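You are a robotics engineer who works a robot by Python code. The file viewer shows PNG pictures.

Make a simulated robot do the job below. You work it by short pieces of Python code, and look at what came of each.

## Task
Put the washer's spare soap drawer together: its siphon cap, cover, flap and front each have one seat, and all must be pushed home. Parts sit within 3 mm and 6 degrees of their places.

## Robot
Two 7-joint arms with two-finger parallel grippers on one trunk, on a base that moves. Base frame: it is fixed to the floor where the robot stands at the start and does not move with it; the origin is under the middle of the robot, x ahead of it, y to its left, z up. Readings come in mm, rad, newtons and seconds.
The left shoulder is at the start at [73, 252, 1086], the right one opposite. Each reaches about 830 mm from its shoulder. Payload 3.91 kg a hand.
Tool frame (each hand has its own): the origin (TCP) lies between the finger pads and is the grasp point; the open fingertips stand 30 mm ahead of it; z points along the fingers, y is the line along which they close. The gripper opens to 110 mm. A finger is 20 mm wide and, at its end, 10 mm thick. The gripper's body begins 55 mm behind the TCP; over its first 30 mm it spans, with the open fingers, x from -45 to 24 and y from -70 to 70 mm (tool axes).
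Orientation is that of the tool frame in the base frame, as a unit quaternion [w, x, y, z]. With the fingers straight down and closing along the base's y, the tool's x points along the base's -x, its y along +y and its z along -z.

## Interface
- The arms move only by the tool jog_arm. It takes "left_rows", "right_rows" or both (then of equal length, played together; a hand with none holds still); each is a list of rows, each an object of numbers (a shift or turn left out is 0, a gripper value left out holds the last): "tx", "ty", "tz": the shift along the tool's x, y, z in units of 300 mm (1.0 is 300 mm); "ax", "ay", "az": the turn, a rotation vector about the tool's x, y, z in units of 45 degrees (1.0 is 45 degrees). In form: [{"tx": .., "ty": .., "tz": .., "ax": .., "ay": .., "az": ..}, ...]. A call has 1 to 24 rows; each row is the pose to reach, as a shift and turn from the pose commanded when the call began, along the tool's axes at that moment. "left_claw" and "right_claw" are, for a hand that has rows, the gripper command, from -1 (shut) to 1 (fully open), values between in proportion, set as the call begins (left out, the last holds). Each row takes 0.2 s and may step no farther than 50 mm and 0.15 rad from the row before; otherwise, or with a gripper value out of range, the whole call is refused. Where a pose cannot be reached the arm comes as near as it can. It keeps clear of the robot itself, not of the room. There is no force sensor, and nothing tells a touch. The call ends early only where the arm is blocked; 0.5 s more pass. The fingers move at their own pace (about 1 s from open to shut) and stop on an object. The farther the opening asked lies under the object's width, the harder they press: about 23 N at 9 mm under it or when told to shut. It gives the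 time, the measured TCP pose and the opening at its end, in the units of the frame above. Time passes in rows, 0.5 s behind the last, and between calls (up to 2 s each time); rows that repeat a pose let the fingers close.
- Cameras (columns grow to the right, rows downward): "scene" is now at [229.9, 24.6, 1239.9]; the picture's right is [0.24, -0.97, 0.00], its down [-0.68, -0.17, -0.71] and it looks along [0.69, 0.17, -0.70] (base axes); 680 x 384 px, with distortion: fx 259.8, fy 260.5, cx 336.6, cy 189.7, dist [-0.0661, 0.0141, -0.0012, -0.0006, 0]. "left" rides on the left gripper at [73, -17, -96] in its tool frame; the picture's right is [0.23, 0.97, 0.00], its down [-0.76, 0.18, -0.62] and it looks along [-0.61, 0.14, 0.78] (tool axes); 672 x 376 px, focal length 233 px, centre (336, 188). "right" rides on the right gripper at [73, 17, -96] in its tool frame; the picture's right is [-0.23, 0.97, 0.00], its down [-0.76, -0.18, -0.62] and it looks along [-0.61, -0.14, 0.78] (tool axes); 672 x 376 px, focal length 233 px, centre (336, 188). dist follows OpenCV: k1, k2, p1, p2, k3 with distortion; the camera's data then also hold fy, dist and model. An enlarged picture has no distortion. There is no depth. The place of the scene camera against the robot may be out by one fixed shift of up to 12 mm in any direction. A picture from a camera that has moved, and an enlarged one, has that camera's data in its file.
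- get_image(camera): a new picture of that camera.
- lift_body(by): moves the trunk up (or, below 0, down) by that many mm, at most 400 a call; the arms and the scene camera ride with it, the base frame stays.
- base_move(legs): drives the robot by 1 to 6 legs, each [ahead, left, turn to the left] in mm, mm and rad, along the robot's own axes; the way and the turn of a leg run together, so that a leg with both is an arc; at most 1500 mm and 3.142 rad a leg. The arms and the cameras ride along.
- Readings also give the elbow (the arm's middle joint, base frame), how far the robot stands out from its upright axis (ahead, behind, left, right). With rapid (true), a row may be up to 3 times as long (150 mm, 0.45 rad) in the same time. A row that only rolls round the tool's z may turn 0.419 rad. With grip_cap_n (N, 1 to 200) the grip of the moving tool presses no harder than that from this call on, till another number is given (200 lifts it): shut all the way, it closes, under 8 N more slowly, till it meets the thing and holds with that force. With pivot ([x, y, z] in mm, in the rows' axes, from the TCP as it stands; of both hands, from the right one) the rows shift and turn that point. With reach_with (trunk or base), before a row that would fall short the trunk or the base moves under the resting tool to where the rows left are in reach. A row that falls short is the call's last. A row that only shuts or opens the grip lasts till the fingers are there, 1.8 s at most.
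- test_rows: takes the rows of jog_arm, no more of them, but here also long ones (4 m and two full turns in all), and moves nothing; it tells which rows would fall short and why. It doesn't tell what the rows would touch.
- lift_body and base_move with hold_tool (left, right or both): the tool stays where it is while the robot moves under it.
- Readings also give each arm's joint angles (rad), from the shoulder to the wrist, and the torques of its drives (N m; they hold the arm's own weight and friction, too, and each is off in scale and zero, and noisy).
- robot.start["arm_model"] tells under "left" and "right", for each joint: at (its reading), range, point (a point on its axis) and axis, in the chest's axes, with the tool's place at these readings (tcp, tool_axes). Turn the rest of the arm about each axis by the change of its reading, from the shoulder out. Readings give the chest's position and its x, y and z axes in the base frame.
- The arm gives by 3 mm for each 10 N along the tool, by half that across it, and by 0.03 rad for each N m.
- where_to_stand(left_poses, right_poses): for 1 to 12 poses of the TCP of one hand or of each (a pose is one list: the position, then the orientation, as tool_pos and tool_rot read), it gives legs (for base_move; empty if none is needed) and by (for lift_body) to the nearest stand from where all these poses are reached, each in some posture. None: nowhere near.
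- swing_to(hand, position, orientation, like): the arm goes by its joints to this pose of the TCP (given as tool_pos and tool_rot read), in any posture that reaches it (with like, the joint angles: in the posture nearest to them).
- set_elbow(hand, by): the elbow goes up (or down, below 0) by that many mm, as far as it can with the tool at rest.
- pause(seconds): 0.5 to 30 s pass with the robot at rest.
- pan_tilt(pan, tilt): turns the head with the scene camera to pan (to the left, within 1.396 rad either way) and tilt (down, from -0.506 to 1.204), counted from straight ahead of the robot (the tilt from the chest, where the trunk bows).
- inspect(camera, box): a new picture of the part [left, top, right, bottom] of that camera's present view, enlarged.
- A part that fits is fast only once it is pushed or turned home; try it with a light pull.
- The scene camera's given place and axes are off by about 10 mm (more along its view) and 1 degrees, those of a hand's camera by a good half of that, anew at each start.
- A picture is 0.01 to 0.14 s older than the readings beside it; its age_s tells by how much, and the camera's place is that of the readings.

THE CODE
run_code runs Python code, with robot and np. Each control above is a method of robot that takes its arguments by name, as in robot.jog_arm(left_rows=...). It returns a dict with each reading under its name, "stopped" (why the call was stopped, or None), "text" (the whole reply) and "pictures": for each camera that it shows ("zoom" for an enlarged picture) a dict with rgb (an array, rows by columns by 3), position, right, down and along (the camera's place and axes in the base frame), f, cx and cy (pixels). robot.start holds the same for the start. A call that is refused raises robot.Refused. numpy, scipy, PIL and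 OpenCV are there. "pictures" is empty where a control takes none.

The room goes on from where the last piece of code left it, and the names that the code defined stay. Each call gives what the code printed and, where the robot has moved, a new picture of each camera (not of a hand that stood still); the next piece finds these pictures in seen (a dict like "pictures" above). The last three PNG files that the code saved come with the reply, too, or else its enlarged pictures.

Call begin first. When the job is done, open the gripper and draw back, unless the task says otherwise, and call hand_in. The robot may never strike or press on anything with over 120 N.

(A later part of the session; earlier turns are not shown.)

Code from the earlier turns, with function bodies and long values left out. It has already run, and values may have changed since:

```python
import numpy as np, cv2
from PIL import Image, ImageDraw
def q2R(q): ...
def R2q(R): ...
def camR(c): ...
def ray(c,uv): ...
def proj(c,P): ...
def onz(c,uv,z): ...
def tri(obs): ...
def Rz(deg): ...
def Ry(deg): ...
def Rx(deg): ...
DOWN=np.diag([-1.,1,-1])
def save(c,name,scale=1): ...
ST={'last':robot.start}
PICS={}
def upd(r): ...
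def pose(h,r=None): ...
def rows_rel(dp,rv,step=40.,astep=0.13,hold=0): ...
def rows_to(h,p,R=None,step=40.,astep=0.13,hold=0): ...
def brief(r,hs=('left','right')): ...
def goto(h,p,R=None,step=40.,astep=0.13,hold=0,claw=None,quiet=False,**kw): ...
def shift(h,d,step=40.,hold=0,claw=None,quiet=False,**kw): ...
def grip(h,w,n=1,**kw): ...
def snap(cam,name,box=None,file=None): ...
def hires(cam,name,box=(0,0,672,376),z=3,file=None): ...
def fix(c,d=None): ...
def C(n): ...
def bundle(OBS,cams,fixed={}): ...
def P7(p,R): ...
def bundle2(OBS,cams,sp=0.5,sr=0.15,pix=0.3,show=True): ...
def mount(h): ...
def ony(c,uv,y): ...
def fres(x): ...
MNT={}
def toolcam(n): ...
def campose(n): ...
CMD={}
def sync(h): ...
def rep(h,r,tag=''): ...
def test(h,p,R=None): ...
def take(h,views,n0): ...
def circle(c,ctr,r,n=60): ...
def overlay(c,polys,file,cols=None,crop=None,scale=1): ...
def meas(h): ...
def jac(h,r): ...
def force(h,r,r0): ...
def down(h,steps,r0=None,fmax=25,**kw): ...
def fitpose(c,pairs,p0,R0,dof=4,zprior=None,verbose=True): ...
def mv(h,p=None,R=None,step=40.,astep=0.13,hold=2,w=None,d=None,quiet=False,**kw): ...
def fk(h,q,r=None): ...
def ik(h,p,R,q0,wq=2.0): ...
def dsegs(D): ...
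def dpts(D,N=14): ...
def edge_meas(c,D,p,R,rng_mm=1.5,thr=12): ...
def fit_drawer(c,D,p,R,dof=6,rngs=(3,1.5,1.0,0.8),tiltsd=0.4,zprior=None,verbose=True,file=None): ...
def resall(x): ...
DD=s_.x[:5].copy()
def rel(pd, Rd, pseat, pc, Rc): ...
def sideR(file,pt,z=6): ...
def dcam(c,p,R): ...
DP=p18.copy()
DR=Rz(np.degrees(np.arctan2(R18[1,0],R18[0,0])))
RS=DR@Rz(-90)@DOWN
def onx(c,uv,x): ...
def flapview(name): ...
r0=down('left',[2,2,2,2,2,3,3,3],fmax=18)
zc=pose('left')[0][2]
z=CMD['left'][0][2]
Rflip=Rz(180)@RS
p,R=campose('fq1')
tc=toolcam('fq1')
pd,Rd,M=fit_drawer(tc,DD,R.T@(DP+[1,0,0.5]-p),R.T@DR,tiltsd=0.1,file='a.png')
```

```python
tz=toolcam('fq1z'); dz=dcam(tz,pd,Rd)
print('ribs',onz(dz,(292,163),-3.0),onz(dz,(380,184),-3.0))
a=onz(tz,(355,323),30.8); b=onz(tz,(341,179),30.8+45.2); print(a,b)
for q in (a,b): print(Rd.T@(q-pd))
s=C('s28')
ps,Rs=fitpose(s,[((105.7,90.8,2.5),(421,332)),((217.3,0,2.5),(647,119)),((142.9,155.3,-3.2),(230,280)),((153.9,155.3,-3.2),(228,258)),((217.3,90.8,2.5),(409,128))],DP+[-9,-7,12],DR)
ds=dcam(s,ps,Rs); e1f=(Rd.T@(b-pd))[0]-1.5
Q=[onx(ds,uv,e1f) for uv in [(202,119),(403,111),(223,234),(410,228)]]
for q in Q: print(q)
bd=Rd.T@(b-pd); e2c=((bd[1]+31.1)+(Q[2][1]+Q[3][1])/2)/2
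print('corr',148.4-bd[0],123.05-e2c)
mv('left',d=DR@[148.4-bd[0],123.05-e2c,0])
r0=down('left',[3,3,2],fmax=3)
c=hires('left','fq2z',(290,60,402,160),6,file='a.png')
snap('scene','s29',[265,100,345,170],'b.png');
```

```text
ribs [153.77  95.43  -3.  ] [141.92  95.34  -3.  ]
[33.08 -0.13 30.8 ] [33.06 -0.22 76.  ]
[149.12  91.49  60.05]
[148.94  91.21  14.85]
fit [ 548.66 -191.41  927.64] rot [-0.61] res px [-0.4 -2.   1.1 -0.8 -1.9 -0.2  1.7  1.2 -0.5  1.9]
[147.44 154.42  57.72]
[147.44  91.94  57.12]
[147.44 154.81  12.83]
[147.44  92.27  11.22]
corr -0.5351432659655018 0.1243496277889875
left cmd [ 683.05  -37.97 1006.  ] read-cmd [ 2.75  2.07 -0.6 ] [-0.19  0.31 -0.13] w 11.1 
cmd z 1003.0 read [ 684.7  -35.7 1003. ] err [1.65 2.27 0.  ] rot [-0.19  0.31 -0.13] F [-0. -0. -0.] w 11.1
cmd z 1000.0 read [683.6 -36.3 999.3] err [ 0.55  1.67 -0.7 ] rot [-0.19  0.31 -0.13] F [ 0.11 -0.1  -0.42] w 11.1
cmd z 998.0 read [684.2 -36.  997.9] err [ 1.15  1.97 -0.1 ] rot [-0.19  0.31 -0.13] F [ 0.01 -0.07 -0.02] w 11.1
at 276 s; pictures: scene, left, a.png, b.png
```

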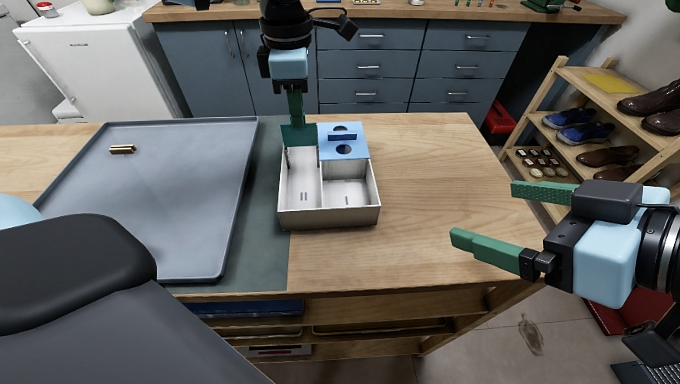

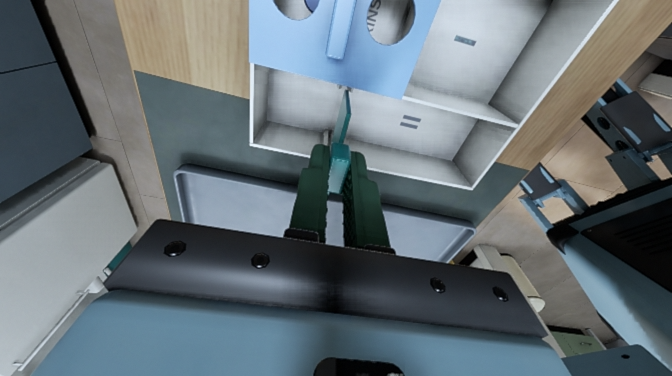

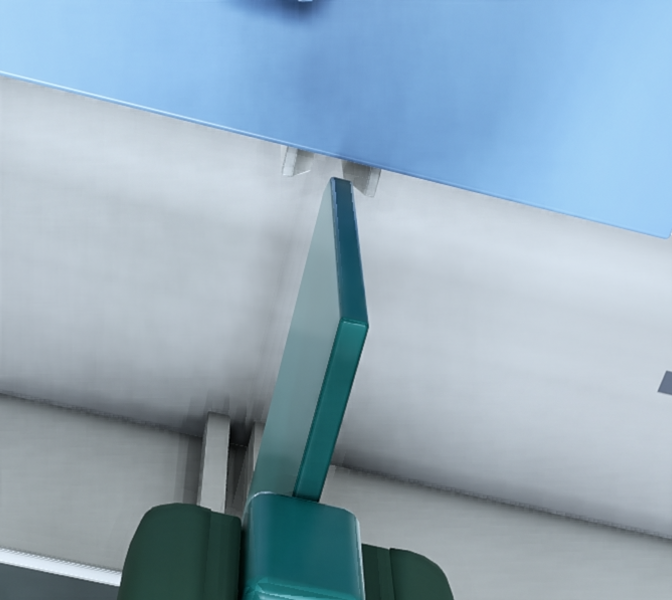

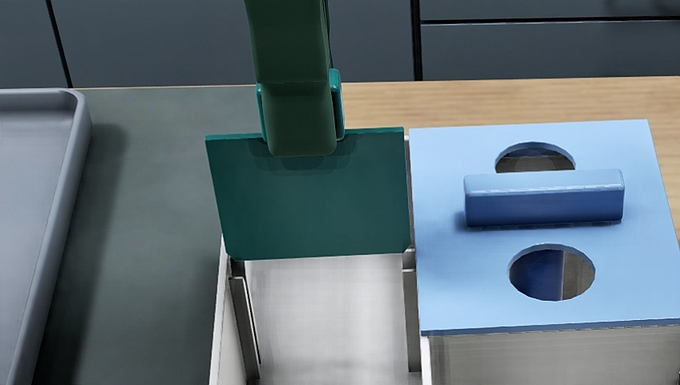

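```python
mv('left',d=DR@[0.5,-0.3,0])
down('left',[2,2,2,2,3,4,6,6,6,6,6,4,3,2,2,2],r0=r0,fmax=6)
print(pose('left')[0])
if pose('left')[0][2]<947:
    down('left',[3,3,2,2],r0=r0,fmax=20)
    r=upd(robot.pause(seconds=1.0))
    zc=pose('left')[0][2]; z=CMD['left'][0][2]
    down('left',[-(zc-0.5-z)/2]*2,r0=r0,fmax=99)
    flapview('t0')
    mv('left',w=0,hold=5,grip_cap_n=1)
    flapview('t1')
    down('left',[-1.5,-1.5,-2],r0=r0,fmax=99)
    flapview('t2')
    Image.fromarray(np.hstack([PICS[k]['rgb'][:,130:550] for k in ['t0','t1','t2']])).save('a.png')
```

```text
left cmd [683.6  -38.18 998.  ] read-cmd [1.3  2.18 1.  ] [-0.19  0.31 -0.13] w 11.1 
cmd z 996.0 read [685.5 -36.4 996.1] err [1.9  1.78 0.1 ] rot [-0.19  0.31 -0.13] F [ 0.14 -0.11 -0.09] w 11.1
cmd z 994.0 read [684.6 -36.4 993.3] err [ 1.    1.78 -0.7 ] rot [-0.19  0.31 -0.13] F [ 0.08 -0.23 -0.15] w 11.1
cmd z 992.0 read [685.  -37.2 991.5] err [ 1.4   0.98 -0.5 ] rot [-0.19  0.31 -0.13] F [ 0.19 -0.19 -0.22] w 11.1
cmd z 990.0 read [683.7 -37.2 989.4] err [ 0.1   0.98 -0.6 ] rot [-0.19  0.31 -0.13] F [ 0.16 -0.16 -0.25] w 11.1
cmd z 987.0 read [684.6 -36.2 985.8] err [ 1.    1.98 -1.2 ] rot [-0.19  0.31 -0.13] F [ 0.17 -0.14 -0.34] w 11.1
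cmd z 983.0 read [684.2 -35.8 982.5] err [ 0.6   2.38 -0.5 ] rot [-0.19  0.31 -0.13] F [ 0.15 -0.17 -0.19] w 11.1
cmd z 977.0 read [683.7 -36.3 977. ] err [0.1  1.88 0.  ] rot [-0.19  0.31 -0.13] F [-0.05 -0.08  0.19] w 11.1
cmd z 971.0 read [683.8 -37.2 970. ] err [ 0.2   0.98 -1.  ] rot [-0.19  0.31 -0.13] F [ 0.28  0.1  -0.19] w 11.1
cmd z 965.0 read [685.  -36.5 963.8] err [ 1.4   1.68 -1.2 ] rot [-0.19  0.31 -0.13] F [ 0.37 -0.13 -0.43] w 11.1
cmd z 959.0 read [684.9 -38.  959.1] err [1.3  0.18 0.1 ] rot [-0.19  0.31 -0.13] F [ 0.06 -0.11  0.43] w 11.1
cmd z 953.0 read [685.8 -36.5 953. ] err [2.2  1.68 0.  ] rot [-0.35  0.3  -0.13] F [ 0.41 -0.09 -0.06] w 11.1
cmd z 949.0 read [684.1 -36.9 948. ] err [ 0.5   1.28 -1.  ] rot [-0.35  0.3  -0.13] F [ 0.44 -0.6  -0.09] w 11.1
cmd z 946.0 read [683.2 -35.7 944.8] err [-0.4   2.48 -1.2 ] rot [-0.19  0.31 -0.13] F [ 0.37 -0.34 -0.02] w 11.1
cmd z 944.0 read [683.  -36.8 945.1] err [-0.6   1.38  1.1 ] rot [-0.04  0.48 -0.13] F [-0.66  0.73  2.07] w 11.1
cmd z 942.0 read [682.8 -37.  945. ] err [-0.8   1.18  3.  ] rot [ 0.13  0.34 -0.13] F [-0.02  1.03  5.09] w 11.1
cmd z 940.0 read [682.6 -37.1 945. ] err [-1.    1.08  5.  ] rot [ 0.15  0.18 -0.13] F [0.03 1.79 8.73] w 11.1
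force limit
[682.6 -37.1 945. ]
cmd z 937.0 read [682.5 -37.2 944.9] err [-1.1   0.98  7.9 ] rot [ 0.16  0.01 -0.13] F [-1.09  3.79 15.31] w 11.1
cmd z 934.0 read [683.2 -36.8 943.6] err [-0.4   1.38  9.6 ] rot [-0.07 -0.09 -0.29] F [-0.79  2.41 19.08] w 11.1
cmd z 932.0 read [683.2 -36.9 943.5] err [-0.4   1.28 11.5 ] rot [-0.24 -0.1  -0.29] F [-0.8   2.54 22.12] w 11.1
force limit
cmd z 937.5 read [683.5 -36.9 943.5] err [-0.1   1.28  6.05] rot [-0.4  -0.12 -0.29] F [-0.37  1.16 13.37] w 11.1
cmd z 942.9 read [683.8 -36.7 943.9] err [0.2  1.48 1.  ] rot [-0.42  0.21 -0.13] F [ 0.57 -1.4   2.73] w 11.1
left cmd [683.6  -38.18 942.9 ] read-cmd [-0.1   1.28  0.5 ] [-0.   -0.   -0.29] w 12.1 
cmd z 944.4 read [684.1 -35.5 943.3] err [ 0.5   2.68 -1.1 ] rot [-0.01  0.16 -0.29] F [ 0.69 -0.45 -0.37] w 12.0
cmd z 945.9 read [683.7 -36.2 945.4] err [ 0.1   1.98 -0.5 ] rot [-0.09  0.07 -0.29] F [ 0.75 -0.8  -1.65] w 12.0
cmd z 947.9 read [683.7 -35.8 948.1] err [0.1  2.38 0.2 ] rot [-0.09  0.07 -0.29] F [ 0.72 -0.67 -1.5 ] w 12.0
at 293 s; pictures: scene, left, a.png
```

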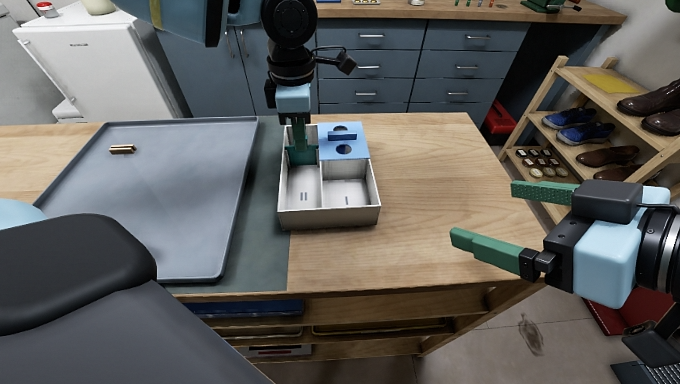

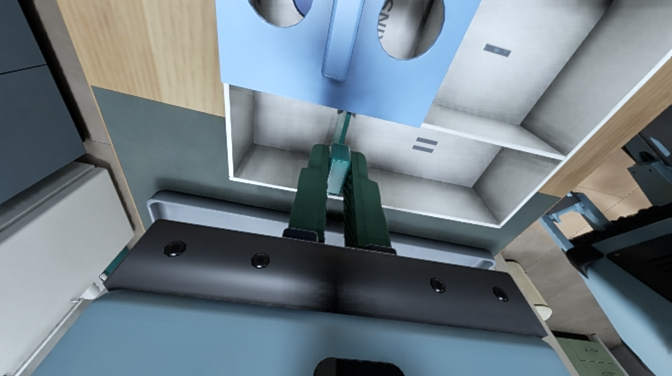

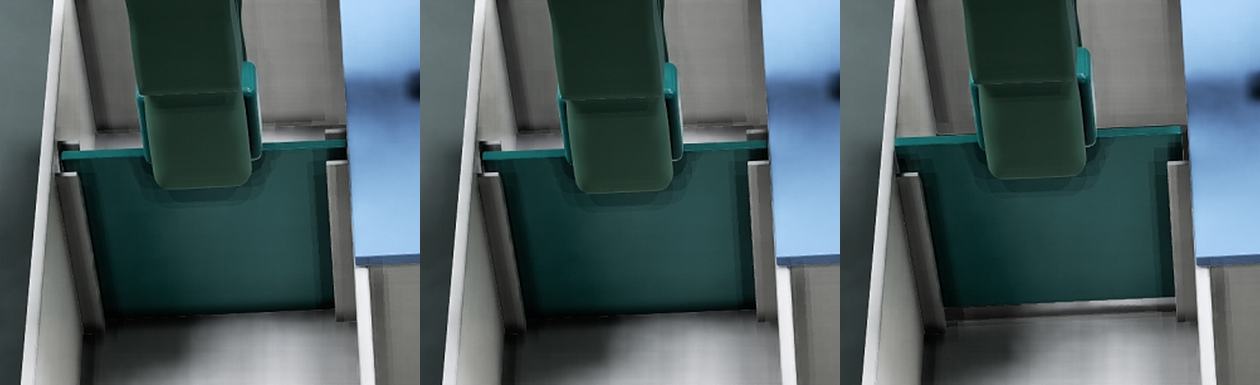

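```python
mv('left',w=0,hold=4,grip_cap_n=200)
down('left',[-12,-15,-15,-15],r0=r0,fmax=99)
mv('left',d=[0,0,21])
mv('left',R=Rz(90)@RS)
mv('left',R=RS)
print(ST['last']['left_joint angles'])
mv('left',d=[0,0,-22],step=10)
c=hires('left','fr1',(120,0,520,220),3)
p,R=campose('fr1'); tc=toolcam('fr1')
pd,Rd,M=fit_drawer(tc,DD,R.T@(DP+[1,0,0.5]-p),R.T@DR,tiltsd=0.1); print('world',p+R@pd)
c=hires('left','fr1z',(290,60,402,160),6,file='c.png')
snap('scene','s30',[265,100,345,170],'b.png');
```

```text
left cmd [683.6  -38.18 947.9 ] read-cmd [0.2  2.38 0.3 ] [-0.09  0.07 -0.29] w 10.5 
cmd z 959.9 read [684.4 -35.9 959.2] err [ 0.8   2.28 -0.7 ] rot [-0.09  0.07 -0.29] F [ 1.1  -0.51 -1.45] w 10.5
cmd z 974.9 read [685.3 -38.  974.6] err [ 1.7   0.18 -0.3 ] rot [-0.09  0.07 -0.29] F [ 0.36 -0.92 -1.33] w 10.5
cmd z 989.9 read [684.6 -36.5 988.5] err [ 1.    1.68 -1.4 ] rot [-0.09  0.07 -0.29] F [ 0.64 -0.46 -1.62] w 10.5
cmd z 1004.9 read [ 684.9  -37.  1003.5] err [ 1.3   1.18 -1.4 ] rot [-0.09  0.07 -0.29] F [ 0.71 -0.55 -2.12] w 10.5
left cmd [ 683.6   -38.18 1025.9 ] read-cmd [ 1.7   1.18 -2.  ] [-0.09  0.07 -0.29] w 10.5 
left cmd [ 683.6   -38.18 1025.9 ] read-cmd [1.5  0.78 0.1 ] [ 0.11  0.01 -0.03] w 10.5 
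left cmd [ 683.6   -38.18 1025.9 ] read-cmd [1.8  0.48 0.  ] [-0.03  0.32  0.03] w 10.5 
[-0.442, 2.211, 1.126, 1.745, 1.927, -1.569, -0.192]
left cmd [ 683.6   -38.18 1003.9 ] read-cmd [0.7  2.48 0.1 ] [0.13 0.34 0.19] w 10.5 
drawer fit: n 129 med|e| 0.07 p [-121.53 -149.4    89.88] rot vs start [-0.3   0.   -0.18]
world [ 557.19 -183.45  914.23]
at 308 s; pictures: scene, left, c.png, b.png
```

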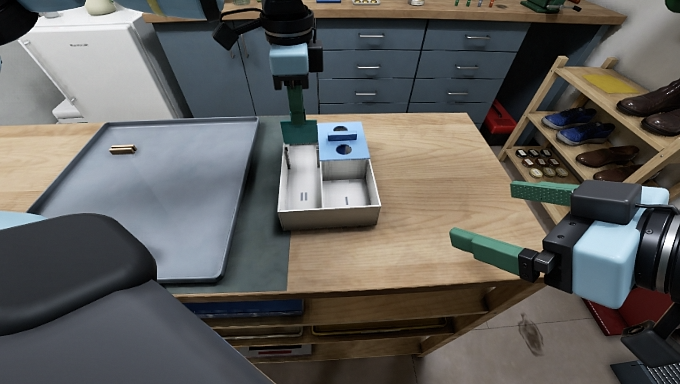

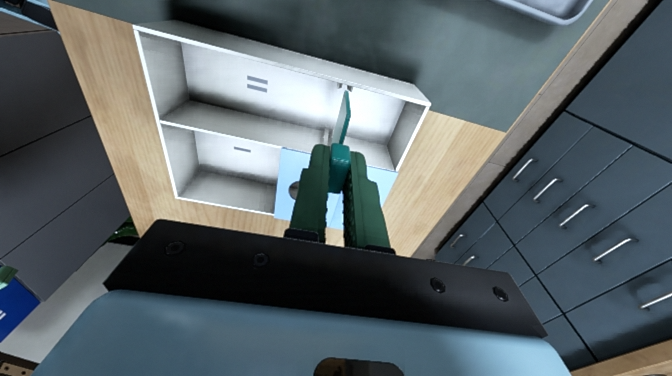

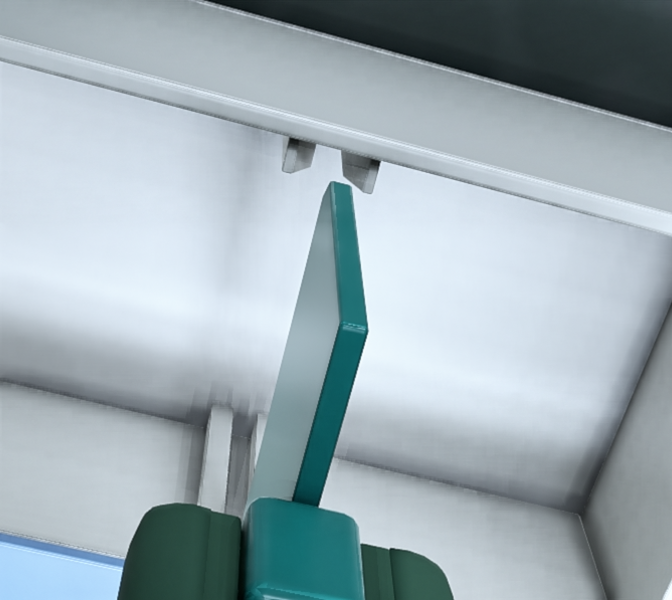

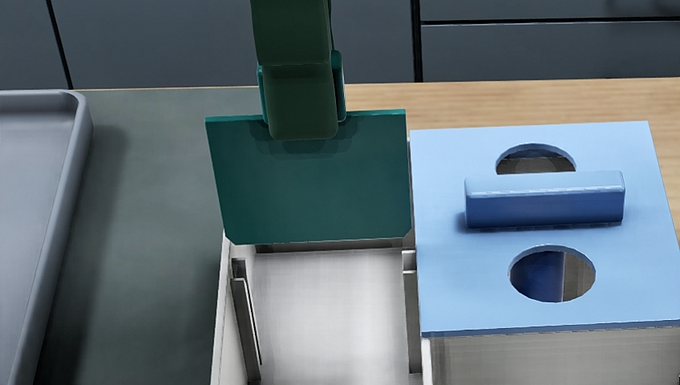

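```python
tz=toolcam('fr1z'); dz=dcam(tz,pd,Rd)
print('ribs',onz(dz,(285,172),-3.0),onz(dz,(371,193),-3.0))
a=onz(tz,(354,329),30.2); b=onz(tz,(341,183),30.2+45.2); bd=Rd.T@(b-pd); print(Rd.T@(a-pd),bd)
mv('left',d=DR@[148.4-bd[0],123.05-(bd[1]-31.1),0])
r0=down('left',[3,3,2,2,2,2,2,3,4,6,6,6,6,6,4,3,2,2,2,2],fmax=6)
print(pose('left')[0])
if pose('left')[0][2]<946:
    down('left',[3,3,2,2],r0=r0,fmax=21)
    r=upd(robot.pause(seconds=1.0))
    zc=pose('left')[0][2]; z=CMD['left'][0][2]
    down('left',[-(zc-2.0-z)/2]*2,r0=r0,fmax=99)
    mv('left',w=34,hold=4)
    mv('left',d=[0,0,45],step=15)
    flapview('t2'); save(PICS['t2'],'a.png')
```

```text
ribs [142.63 150.11  -3.  ] [154.18 150.24  -3.  ]
[148.75 154.76  59.61] [148.41 155.12  14.42]
left cmd [ 683.75  -39.13 1003.9 ] read-cmd [1.45 1.03 0.3 ] [0.13 0.34 0.19] w 10.5 
cmd z 1000.9 read [ 686.   -37.9 1000.2] err [ 2.25  1.23 -0.7 ] rot [0.13 0.34 0.19] F [-0. -0. -0.] w 10.5
cmd z 997.9 read [685.9 -37.5 997.8] err [ 2.15  1.63 -0.1 ] rot [0.13 0.34 0.19] F [ 0.12 -0.07 -0.09] w 10.5
cmd z 995.9 read [683.8 -37.8 996.4] err [0.05 1.33 0.5 ] rot [0.13 0.34 0.19] F [-0.06  0.17  0.25] w 10.5
cmd z 993.9 read [684.9 -37.1 993.2] err [ 1.15  2.03 -0.7 ] rot [0.13 0.34 0.19] F [0.23 0.21 0.04] w 10.5
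cmd z 991.9 read [684.4 -38.  991. ] err [ 0.65  1.13 -0.9 ] rot [0.13 0.34 0.19] F [-0.15  0.37  0.71] w 10.5
cmd z 989.9 read [685.7 -38.7 989.1] err [ 1.95  0.43 -0.8 ] rot [0.13 0.34 0.19] F [0.11 0.01 0.03] w 10.5
cmd z 987.9 read [685.2 -36.6 988.3] err [1.45 2.53 0.4 ] rot [0.13 0.34 0.19] F [ 0.32 -0.29 -0.3 ] w 10.5
cmd z 984.9 read [684.9 -36.  984.2] err [ 1.15  3.13 -0.7 ] rot [0.13 0.34 0.19] F [-0.04 -0.18  0.45] w 10.5
cmd z 980.9 read [684.2 -38.9 980.4] err [ 0.45  0.23 -0.5 ] rot [0.13 0.34 0.19] F [-0.15 -0.09  0.82] w 10.5
cmd z 974.9 read [683.5 -37.9 974.2] err [-0.25  1.23 -0.7 ] rot [0.13 0.34 0.19] F [ 0.39  0.13 -1.18] w 10.5
cmd z 968.9 read [684.5 -37.1 969.3] err [0.75 2.03 0.4 ] rot [0.13 0.34 0.19] F [ 0.09 -0.15  0.26] w 10.5
cmd z 962.9 read [685.2 -38.3 963. ] err [1.45 0.83 0.1 ] rot [0.13 0.34 0.19] F [ 0.21 -0.15  0.19] w 10.5
cmd z 956.9 read [684.5 -37.1 954.8] err [ 0.75  2.03 -2.1 ] rot [0.13 0.34 0.19] F [ 0.2  -0.24 -0.17] w 10.5
cmd z 950.9 read [684.9 -37.4 949.5] err [ 1.15  1.73 -1.4 ] rot [0.13 0.34 0.19] F [ 0.74 -0.25 -0.05] w 10.5
cmd z 946.9 read [684.6 -38.4 946. ] err [ 0.85  0.73 -0.9 ] rot [-0.04  0.48  0.19] F [-0.02  0.15  0.83] w 10.5
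cmd z 943.9 read [684.  -37.8 943.3] err [ 0.25  1.33 -0.6 ] rot [-0.04  0.48  0.28] F [0.06 1.92 2.03] w 10.5
cmd z 941.9 read [683.9 -37.8 943.2] err [0.15 1.33 1.3 ] rot [0.06 0.25 0.19] F [0.41 1.44 5.36] w 10.5
cmd z 939.9 read [683.8 -37.8 943.2] err [0.05 1.33 3.3 ] rot [0.06 0.25 0.19] F [0.3  2.06 8.87] w 10.5
force limit
[683.8 -37.8 943.2]
cmd z 936.9 read [684.  -37.8 943.1] err [0.25 1.33 6.2 ] rot [0.06 0.25 0.19] F [-1.8   3.28 14.05] w 10.5
cmd z 933.9 read [684.  -37.9 943.1] err [0.25 1.23 9.2 ] rot [0.06 0.25 0.19] F [-2.41  4.22 17.73] w 10.5
cmd z 931.9 read [683.7 -37.9 943. ] err [-0.05  1.23 11.1 ] rot [-0.   -0.    0.19] F [-0.96  5.34 23.1 ] w 10.5
force limit
cmd z 936.5 read [683.9 -38.  943.1] err [0.15 1.13 6.65] rot [-0.01  0.16  0.19] F [-0.56  3.65 14.55] w 10.5
cmd z 941.0 read [683.9 -37.9 943.2] err [0.15 1.23 2.2 ] rot [-0.01  0.16  0.03] F [0.4  1.77 7.02] w 10.5
left cmd [683.75 -39.13 941.  ] read-cmd [-0.25  0.63 -1.6 ] [-0.01  0.16  0.03] w 34.1 
left cmd [683.75 -39.13 986.  ] read-cmd [ 0.75  2.23 -0.8 ] [-0.01  0.16  0.03] w 34.1
at 326 s; pictures: scene, left, a.png
```

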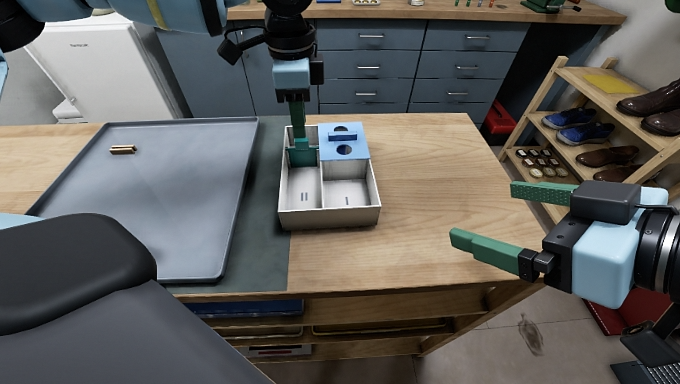

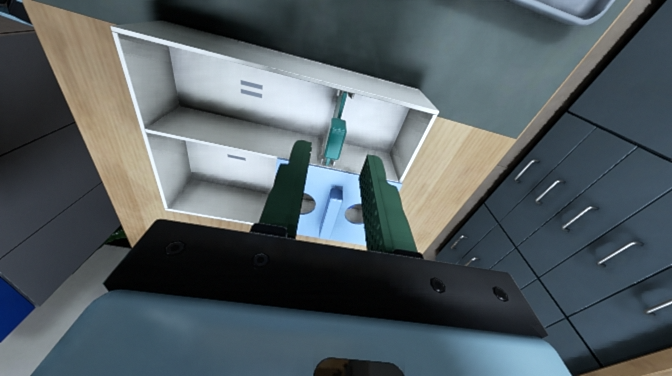

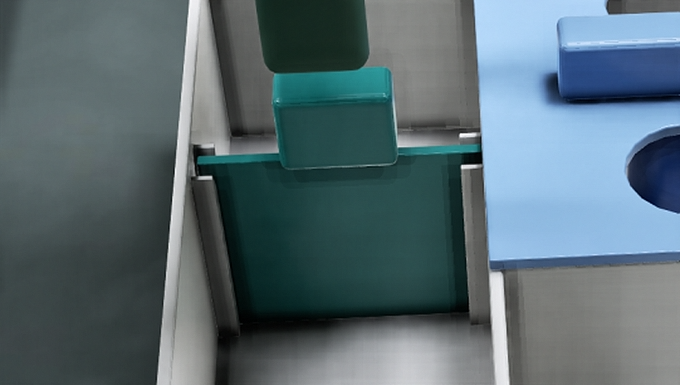

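```python
a,b,c6=C('l4z'),C('l5h'),C('l6h')
K={}
for k,ob in [('h1L',[(a,(194,222)),(b,(443,451)),(c6,(587,233))]),('h1R',[(a,(551,261)),(b,(435,602)),(c6,(455,226))]),('h2L',[(a,(575,266)),(b,(434,611)),(c6,(444,225))]),('h2R',[(a,(1027,320)),(c6,(265,217))]),
  ('lipbot',[(a,(237,145)),(b,(439,416))]),('h1Lroot',[(a,(198,254)),(b,(422,451))]),
  ('topbackR',[(a,(1125,420)),(c6,(211,210))]),('topfrontR',[(a,(1096,508)),(c6,(200,155))]),('topfrontL',[(a,(72,394)),(b,(342,428)),(c6,(661,178))]),('topbackL',[(b,(424,428)),(c6,(642,234))]),('botfrontL',[(b,(358,334)),(c6,(597,137))])]:
    K[k],e=tri(ob); print(k,K[k],e)
vv=K['h1L']-K['h2R']; frYaw=np.degrees(np.arctan2(vv[1],vv[0]))-90; print(frYaw,np.linalg.norm(vv))
org=(K['h1L']+K['h2R'])/2
for k in K: print(k,Rz(frYaw).T@(K[k]-org))
print(org)
```

```text
h1L [454.77 372.07 920.68] [1.47, 1.48, 1.28]
h1R [466.47 309.46 921.05] [0.73, 0.74, 0.71]
h2L [467.08 304.73 921.08] [1.03, 0.88, 1.18]
h2R [482.27 222.34 922.66] [0.86, 0.86]
lipbot [454.08 372.2  894.89] [0.64, 0.64]
h1Lroot [447.6  371.4  921.15] [1.34, 1.34]
topbackR [477.7  203.47 938.62] [0.8, 0.8]
topfrontR [456.36 199.16 939.01] [0.11, 0.11]
topfrontL [422.18 384.09 937.52] [1.71, 0.35, 1.78]
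topbackL [445.72 388.12 935.62] [0.14, 0.14]
botfrontL [422.93 381.03 857.22] [0.98, 0.98]
10.405257284813189 152.2479242803445
h1L [-0.   76.12 -0.99]
h1R [ 0.2  12.42 -0.62]
h2L [-0.06  7.65 -0.59]
h2R [ -0.   -76.12   0.99]
lipbot [ -0.66  76.37 -26.78]
h1Lroot [-7.18 76.75 -0.52]
topbackR [ -7.9  -93.86  16.95]
topfrontR [-29.66 -94.24  17.34]
topfrontL [-29.88  93.82  15.85]
topbackL [-6.   93.53 13.95]
botfrontL [-29.7   90.68 -64.45]
[468.52 297.21 921.67]
at 326 s; pictures: none, as the robot has not moved
```

```python
frC=org+Rz(frYaw)@[-18.5,0,0]; print(frC)
RFr=Rz(frYaw-90)@DOWN
qn=np.array(ST['last']['left_joint angles']); print(qn)
mv('left',d=[0,0,30])
for z in [953,1010]:
    for q0 in [qn,[0.5,1.5,0.5,2.2,1.5,-1.8,-1.2],[1.0,1.0,0,2.2,1.3,-1.8,-1.5]]:
        q,e=ik('left',np.array([frC[0],frC[1],z]),RFr,np.array(q0)); print(z,q,round(e,2),fk('left',q)[2][3])
print(test('left',[frC[0],frC[1],1010],RFr))
print(robot.where_to_stand(left_poses=[P7([frC[0],frC[1],953],RFr),P7([frC[0],frC[1],1020],RFr),P7([530,-107,1020],RS),P7([530,-107,950],RS)])['text'])
```

```text
[450.32 293.87 921.67]
[-0.5   2.19  1.09  1.79  1.87 -1.48 -0.17]
left cmd [ 683.75  -39.13 1016.  ] read-cmd [ 2.25  1.73 -0.2 ] [-0.01  0.16  0.03] w 34.1 
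953 [-0.66  0.76  1.64  2.47  1.66 -2.   -0.82] 0.05 [ 199.98  419.47 1013.52]
953 [-0.66  0.76  1.64  2.47  1.66 -2.   -0.82] 0.05 [ 199.93  419.44 1013.42]
953 [-0.66  0.76  1.64  2.47  1.66 -2.   -0.82] 0.08 [ 199.9   419.42 1013.37]
1010 [-0.85  0.83  1.92  2.42  1.87 -2.   -0.77] 0.04 [ 208.58  430.07 1064.93]
1010 [ 1.64  2.56 -1.05  2.42  2.01 -1.45 -0.98] 0.07 [ 158.23  389.94 1225.46]
1010 [ 1.74  2.51 -1.06  2.42  1.98 -1.54 -0.94] 0.05 [ 161.38  402.13 1197.75]
True
legs: []
by: 0.0
at 327 s; pictures: scene, left
```

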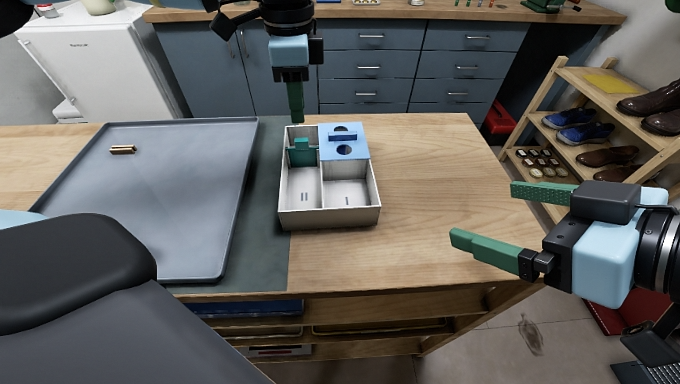

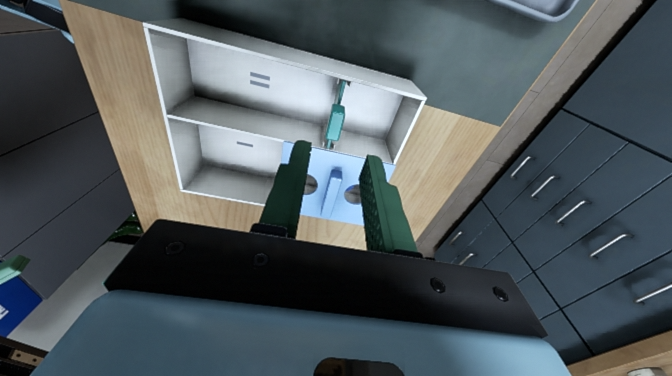

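```python
import copy
cur=ST['last']; x0,y0,h0=cur['robot x, y, heading']
def hypo(x,y,h):
    r=dict(cur); Rm=Rz(np.degrees(h-h0))
    r['chest position']=Rm@(np.array(cur['chest position'])-[x0,y0,0])+[x,y,0]
    r['chest axes']=(Rm@np.array(cur['chest axes']).T).T
    return r
rg=np.array(robot.start['arm_model']['left']['range'])
for st in [(10,-130,-0.1),(0,-100,-0.2),(20,-160,0.0),(0,-60,-0.3)]:
    ST['last']=hypo(*st); print(st)
    for p,R in [([450,294,953],RFr),([450,294,1020],RFr),([530,-107,1020],RS),([530,-107,950],RS)]:
        q,e=ik('left',np.array(p),R,np.array([-0.1,2.1,0.9,1.9,2.0,-1.6,-0.5])); print('  ',q,round(e,1),'margin',round(min((q-rg[:,0]).min(),(rg[:,1]-q).min()),2))
ST['last']=cur
```

```text
(10, -130, -0.1)
   [-0.16  1.63  0.81  2.03  1.66 -1.66 -0.8 ] 0.0 margin 0.35
   [-0.05  1.68  0.87  1.97  1.77 -1.8  -0.79] 0.0 margin 0.21
   [-0.79  2.56  1.57  1.8   1.8  -1.49 -0.07] 48.9 margin 0.01
   [-0.94  2.56  1.57  1.83  1.65 -1.45 -0.05] 45.1 margin 0.01
(0, -100, -0.2)
   [-0.18  1.49  0.91  2.11  1.62 -1.78 -0.71] 0.0 margin 0.23
   [ 0.79  1.97 -0.17  2.05  1.96 -1.49 -0.82] 0.1 margin 0.46
   [-0.79  2.56  1.57  1.76  1.79 -1.55 -0.02] 35.5 margin 0.01
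   [-0.94  2.56  1.57  1.79  1.65 -1.5   0.01] 31.4 margin 0.01
(20, -160, 0.0)
   [-0.19  1.78  0.75  1.93  1.73 -1.54 -0.89] 0.0 margin 0.47
   [-0.09  1.82  0.83  1.88  1.82 -1.69 -0.9 ] 0.0 margin 0.32
   [-0.79  2.56  1.57  1.84  1.8  -1.44 -0.14] 61.7 margin 0.01
   [-0.95  2.56  1.57  1.87  1.65 -1.4  -0.12] 58.2 margin 0.01
(0, -60, -0.3)
   [-0.21  1.36  1.01  2.23  1.61 -1.87 -0.59] 0.0 margin 0.14
   [ 0.91  2.18 -0.39  2.17  2.08 -1.31 -0.8 ] 0.1 margin 0.35
   [-0.79  2.56  1.57  1.74  1.8  -1.58  0.07] 26.8 margin 0.01
   [-0.94  2.56  1.57  1.78  1.66 -1.53  0.09] 22.6 margin 0.01
at 327 s; pictures: none, as the robot has not moved
```

```python
out=[]
for x in [0,40,80]:
  for y in [-140,-190,-240]:
    for h in [-0.3,-0.15,0.0]:
        ST['last']=hypo(x,y,h); ms=[];qs=[]
        for p,R in [([450,294,953],RFr),([450,294,1020],RFr),([530,-107,1020],RS),([530,-107,950],RS)]:
            q,e=ik('left',np.array(p),R,np.array([-0.1,2.0,0.9,1.9,2.0,-1.6,-0.5])); ms.append(min((q-rg[:,0]).min(),(rg[:,1]-q).min())-e/100); qs.append(q)
        out.append((min(ms),x,y,h,np.array(ms),qs))
ST['last']=cur
out.sort(key=lambda t:-t[0])
for o in out[:6]: print(o[:5])
for q in out[0][5]: print(q)
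```

```text
(np.float64(0.016668258960077648), 0, -240, -0.15, array([0.17, 0.02, 0.08, 0.09]))
(np.float64(0.00951325217781262), 80, -240, -0.3, array([0.01, 0.01, 0.29, 0.23]))
(np.float64(0.009487861031611183), 80, -190, -0.3, array([0.01, 0.01, 0.22, 0.22]))
(np.float64(0.009469121342532904), 80, -240, 0.0, array([0.2 , 0.05, 0.01, 0.01]))
(np.float64(0.009426972573282143), 80, -140, -0.3, array([0.01, 0.01, 0.06, 0.05]))
(np.float64(0.009402050476977357), 40, -240, -0.3, array([0.01, 0.01, 0.35, 0.36]))
[-0.21  1.42  0.99  1.77  1.51 -1.83 -1.17]
[-0.08  1.49  1.03  1.71  1.56 -1.99 -1.16]
[-0.37  2.49  1.    1.78  2.06 -1.37 -0.33]
[-0.48  2.48  0.96  1.84  1.95 -1.25 -0.27]
at 327 s; pictures: none, as the robot has not moved
```

```python
r=upd(robot.pan_tilt(pan=-1.39,tilt=0.7)); snap('scene','sr',file='a.png')
print(r['stands out'],r['right_elbow'])
r=upd(robot.pan_tilt(pan=0.5,tilt=0.85))
```

```text
[566.0, 304.0, 581.0, 529.0] [168.1, -652.8, 1111.4]
at 332 s; pictures: scene, a.png
```

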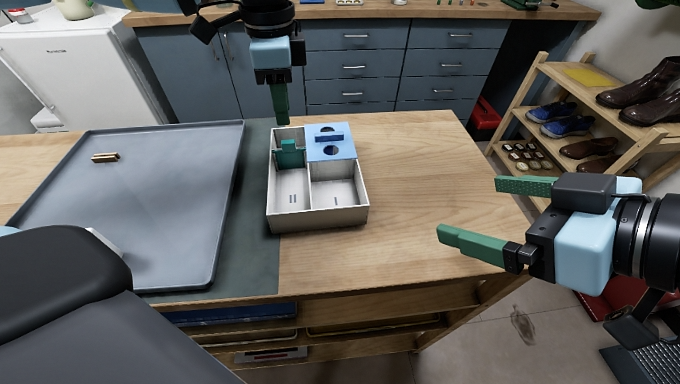

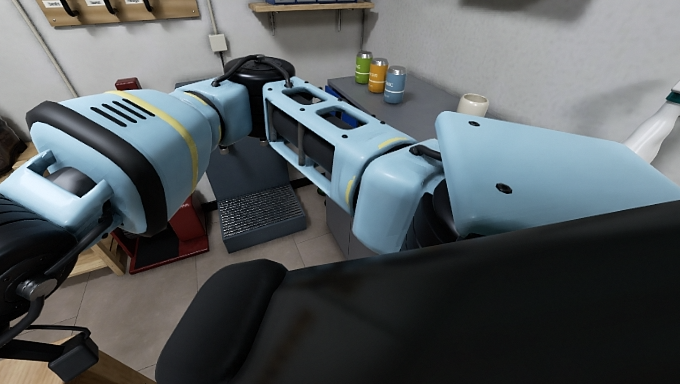

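```python
s=C('sr')
print('cab foot',onz(s,(347,256),0),onz(s,(328,228),0),'polisher',onz(s,(228,251),0),onz(s,(307,228),0))
b=C('r4h_b')
print('cab from right cam, foot',onz(b,(283,238),0),onz(b,(270,268),0))
for z in [700,800,900]:
    print(z,'top corner',onz(b,(197,143),z),onz(b,(100,241),z),onz(b,(165,279),z),'scene far corner',onz(s,(323,80),z),'cup',onz(s,(470,118),z),'bottle',onz(s,(635,160),z))
save(PICS['r4h_b'],'a.png',1.5)
save(PICS['r6h_b'],'b.png',1.5)
```

```text
cab foot [ -140.04 -1094.45     0.  ] [  -90.79 -1333.36     0.  ] polisher [  527.1 -1324.6     0. ] [   38.32 -1371.53     0.  ]
cab from right cam, foot [  -81.14 -1267.45     0.  ] [ -338.28 -1609.03     0.  ]
700 top corner [ 310.61 -178.92  700.  ] [-143.03 -383.34  700.  ] [-101.84 -600.36  700.  ] scene far corner [ -256.22 -2020.16   700.  ] cup [ -829.7 -1232.7   700. ] bottle [-1263.39  -709.25   700.  ]
800 top corner [ 387.63 -144.11  800.  ] [  41.38 -300.15  800.  ] [  72.82 -465.79  800.  ] scene far corner [ -178.77 -1701.66   800.  ] cup [ -649.1  -1055.83   800.  ] bottle [-1004.8   -626.52   800.  ]
900 top corner [ 464.64 -109.31  900.  ] [ 225.78 -216.95  900.  ] [ 247.48 -331.22  900.  ] scene far corner [ -101.32 -1383.16   900.  ] cup [-468.51 -878.96  900.  ] bottle [-746.2 -543.8  900. ]
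at 332 s; pictures: a.png, b.png
```

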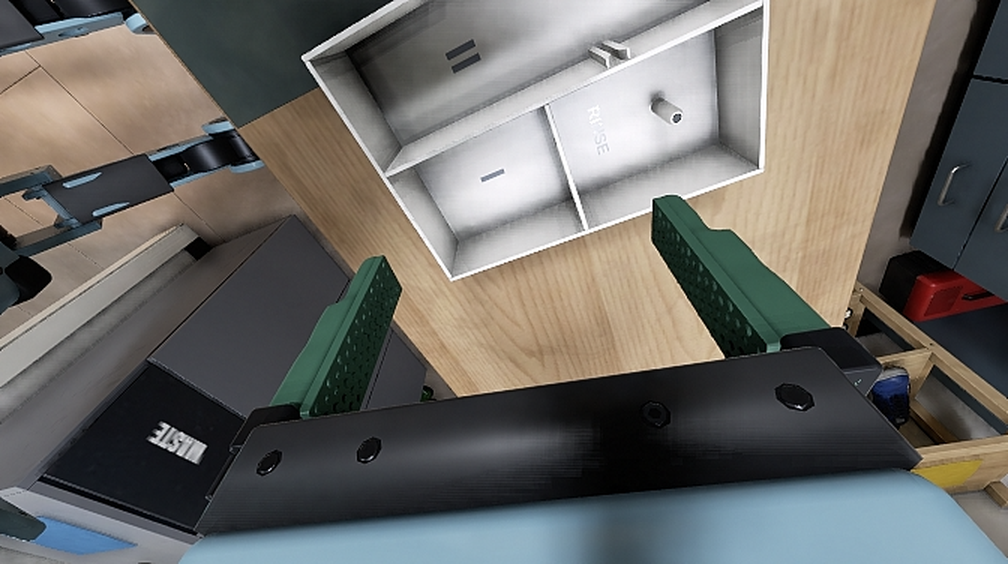

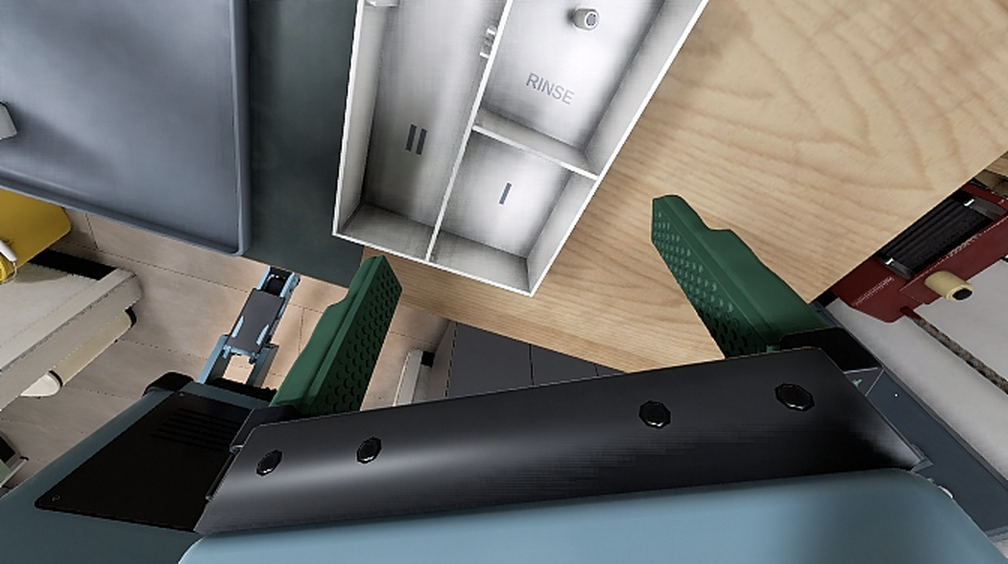

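```python
for st in [(20,-60,-0.05),(0,-40,0.0),(20,-90,0.05)]:
    ST['last']=hypo(*st); print(st)
    for p,R in [([450,294,953],RFr),([450,294,1030],RFr)]:
        q,e=ik('left',np.array(p),R,np.array([-0.1,2.1,0.9,1.9,2.0,-1.6,-0.5])); print('  ',q,round(e,1),'margin',round(min((q-rg[:,0]).min(),(rg[:,1]-q).min()),2))
for st in [(88,-89,-0.476),(70,-130,-0.476),(60,-120,-0.55)]:
    ST['last']=hypo(*st); print(st)
    for p,R in [([530,-107,1030],RS),([530,-107,950],RS)]:
        q,e=ik('left',np.array(p),R,np.array([-0.1,2.1,0.9,1.9,2.0,-1.6,-0.5])); print('  ',q,round(e,1),'margin',round(min((q-rg[:,0]).min(),(rg[:,1]-q).min()),2))
ST['last']=cur
```

```text
(20, -60, -0.05)
   [-0.21  1.88  0.77  2.13  1.77 -1.46 -0.58] 0.0 margin 0.39
   [-0.09  1.92  0.86  2.06  1.92 -1.62 -0.61] 0.0 margin 0.39
(0, -40, 0.0)
   [-0.31  2.09  0.82  2.03  1.84 -1.35 -0.58] 0.0 margin 0.48
   [-0.19  2.11  0.9   1.96  1.98 -1.51 -0.62] 0.0 margin 0.46
(20, -90, 0.05)
   [-0.29  2.02  0.8   2.01  1.82 -1.39 -0.7 ] 0.0 margin 0.51
   [-0.17  2.04  0.88  1.94  1.95 -1.55 -0.74] 0.0 margin 0.45
(88, -89, -0.476)
   [-0.16  2.44  0.96  2.15  2.14 -1.28  0.23] 0.0 margin 0.12
   [-0.34  2.44  0.92  2.22  1.92 -1.15  0.34] 0.0 margin 0.12
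(70, -130, -0.476)
   [-0.13  2.3   0.92  2.18  2.1  -1.35  0.15] 0.0 margin 0.26
   [-0.31  2.29  0.87  2.25  1.88 -1.21  0.25] 0.0 margin 0.26
(60, -120, -0.55)
   [-0.09  2.22  0.88  2.2   2.07 -1.39  0.18] 0.0 margin 0.32
   [-0.27  2.2   0.83  2.27  1.86 -1.25  0.27] 0.0 margin 0.24
at 332 s; pictures: none, as the robot has not moved
```

```python
def drive(x,y,h):
    x0,y0,h0=ST['last']['robot x, y, heading']
    d=Rz(-np.degrees(h0))@[x-x0,y-y0,0]
    r=upd(robot.base_move(legs=[[float(d[0]),float(d[1]),0],[0,0,float(h-h0)]]))
    print(r['robot x, y, heading'],r['stopped'])
    # carry the commanded poses along with the base
    for hand in ('left','right'): sync(hand); print(hand,CMD[hand][0])
    return r
mv('right',d=[-20,-30,50])
mv('left',[660,0,1030],RS,w=60)
drive(20,-60,-0.05)
print(ST['last']['left_joint angles'])
mv('left',[frC[0],frC[1],1015],RFr)
print(ST['last']['left_joint angles'])
c=hires('left','fo1',(260,0,440,240),4,file='a.png')
```

```text
right cmd [ 460. -340. 1060.] read-cmd [ 2.4 -0.1  2.7] [-0.11  0.08 -0.08] w 109.8 
left cmd [ 660.   -0. 1030.] read-cmd [ 2.4  0.5 -1.9] [-0.01  0.16  0.03] w 59.9 
[16.2, -64.6, -0.046] None
left [ 502.32  259.84 1028.33]
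right [ 463.56 -133.32 1063.05]
[-0.358, 2.08, 1.087, 1.885, 1.915, -1.599, -0.176]
left cmd [ 450.32  293.87 1015.  ] read-cmd [-1.02  0.83  1.8 ] [ 0.01 -0.16 -0.18] w 59.9 
[-0.297, 1.869, 1.077, 2.07, 1.861, -1.667, -0.586]
at 337 s; pictures: scene, right, left, a.png
```

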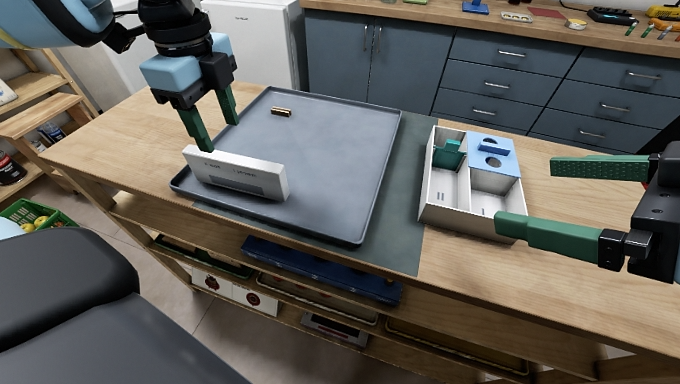

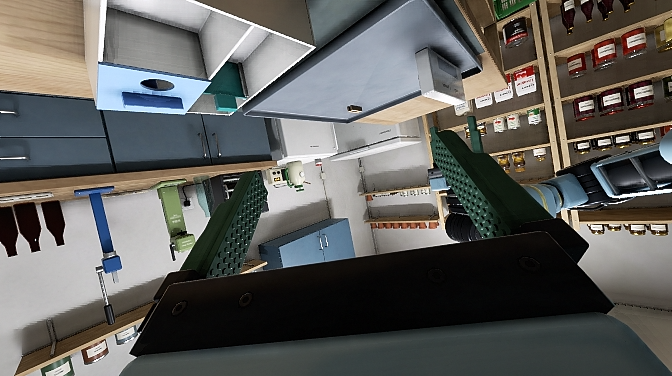

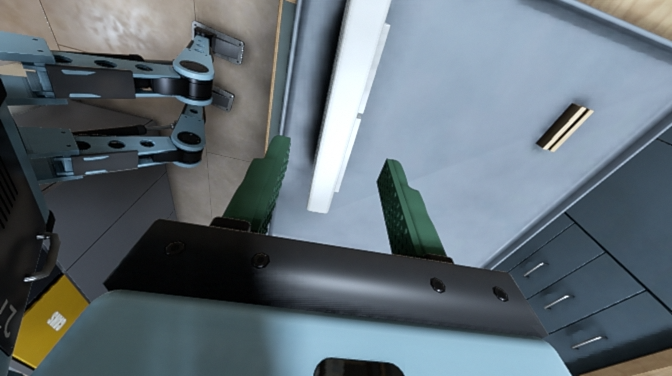

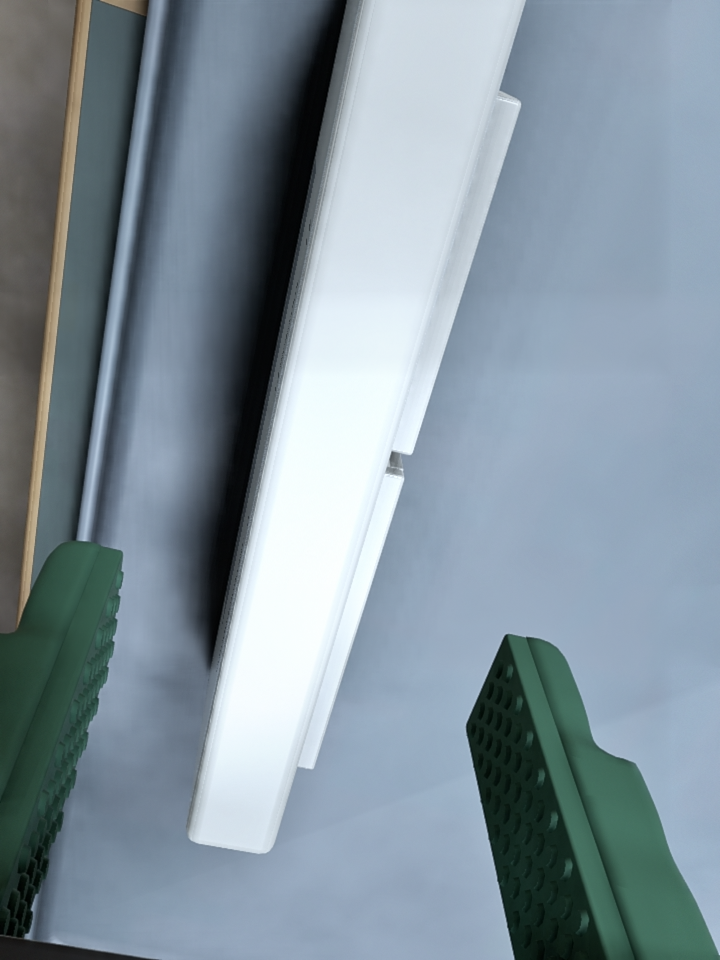

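```python
fm=dict(h1L=(0,76.1,0),h1R=(0,12.4,0),h2L=(0,7.65,0),h2R=(0,-76.1,0))
pF,RFm=fitpose(C('fo1'),[(fm['h1L'],(521,102)),(fm['h1R'],(412,455)),(fm['h2L'],(404,474)),(fm['h2R'],(314,769))],org,Rz(frYaw),zprior=(921.5,1))
frYaw=np.degrees(np.arctan2(RFm[1,0],RFm[0,0])); RFr=Rz(frYaw-90)@DOWN
# end view: camera in the groove plane, tool pitched so the camera looks flatter
Re=Rz(frYaw-90)@Ry(-15)@DOWN
cam=pF+Rz(frYaw)@[-5,76+125,95]
tcp=cam-Re@MNT['left'][0]; print(tcp, tcp+Re@[0,0,30])
mv('left',tcp+[0,0,40],Re,w=110)
mv('left',tcp,Re,step=15)
c=snap('left','_t'); uv=proj(C('_t'),pF+Rz(frYaw)@[-4,76,-14])[0]; print(uv)
c=hires('left','fo2',(int(uv[0]-50),int(uv[1]-45),int(uv[0]+50),int(uv[1]+45)),6,file='a.png')
```

```text
fit [468.93 297.13 918.9 ] rot [0.22] res px [ 0.5 -1.9 -1.2  1.2  0.3  3.2  0.2 -2.  -2.6]
[461.26 403.18 940.06] [462.69 395.55 911.09]
left cmd [461.26 403.18 980.06] read-cmd [-0.06 -0.88 -0.86] [ 0.18 -0.25 -0.2 ] w 108.9 
left cmd [461.26 403.18 940.06] read-cmd [-0.96  0.12  1.04] [ 0.18 -0.25 -0.2 ] w 108.9 
[310.2  173.64]
at 340 s; pictures: scene, left, a.png
```

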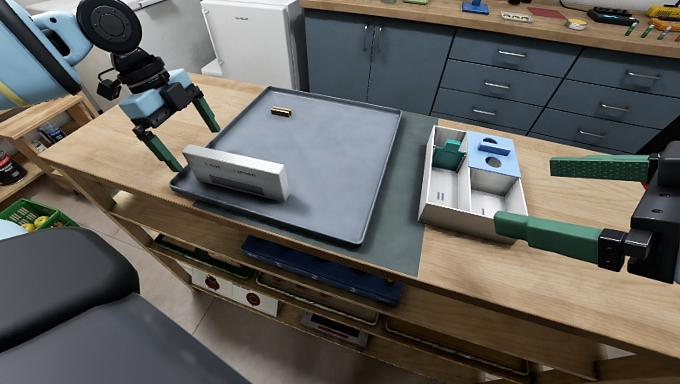

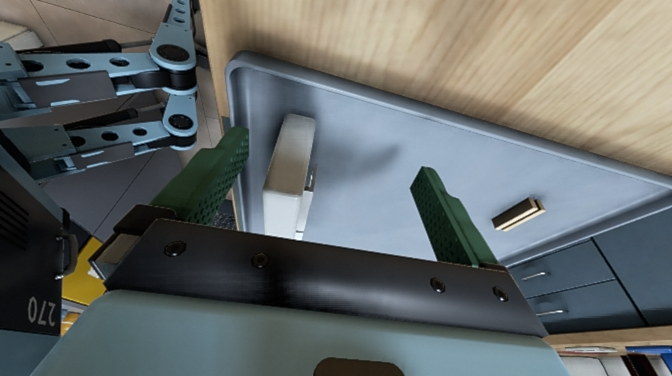

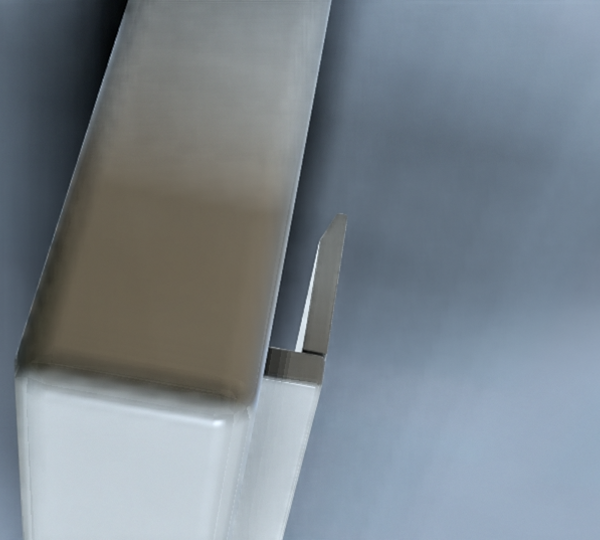

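```python
dF=dcam(C('fo2'),pF,Rz(frYaw))
for k,uv in [('top outer',(322,384)),('bridge under',(326,355)),('lip inner top',(303,351)),('chamfer start',(321,239)),('tip in',(340,213)),('tip out',(347,214)),('root',(266,375))]:
    print(k,ony(dF,uv,76.1))
for k,uv in [('panel back top',(258,400)),('panel front top',(15,372)),('panel back low',(330,2))]: print(k,ony(dF,uv,93))
mv('left',d=[0,0,70],step=25)
g=pF+Rz(frYaw)@[-18.5,0,0]
mv('left',[g[0]+0.5,g[1],1000],RFr,w=50)
mv('left',d=[0,0,-22],step=12)
c=hires('left','fo3',(260,0,440,240),4,file='a.png')
```

```text
top outer [ 0.49 76.1   1.6 ]
bridge under [ 0.45 76.1  -2.58]
lip inner top [-2.27 76.1  -2.55]
chamfer start [ -2.33  76.1  -20.  ]
tip in [ -0.5   76.1  -24.86]
tip out [  0.39  76.1  -24.92]
root [-5.98 76.1   1.75]
panel back top [-6.39 93.   16.7 ]
panel front top [-29.51  93.    18.43]
panel back low [ -6.55  93.   -43.82]
left cmd [ 461.26  403.18 1010.06] read-cmd [-0.16  0.92  0.64] [ 0.18 -0.25 -0.2 ] w 108.9 
left cmd [ 451.25  293.72 1000.  ] read-cmd [ 1.75 -0.72  0.9 ] [ 0.02 -0.16 -0.07] w 49.8 
left cmd [451.25 293.72 978.  ] read-cmd [ 0.15 -0.12  0.8 ] [ 0.02 -0.16 -0.07] w 49.8
at 343 s; pictures: scene, left, a.png
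```

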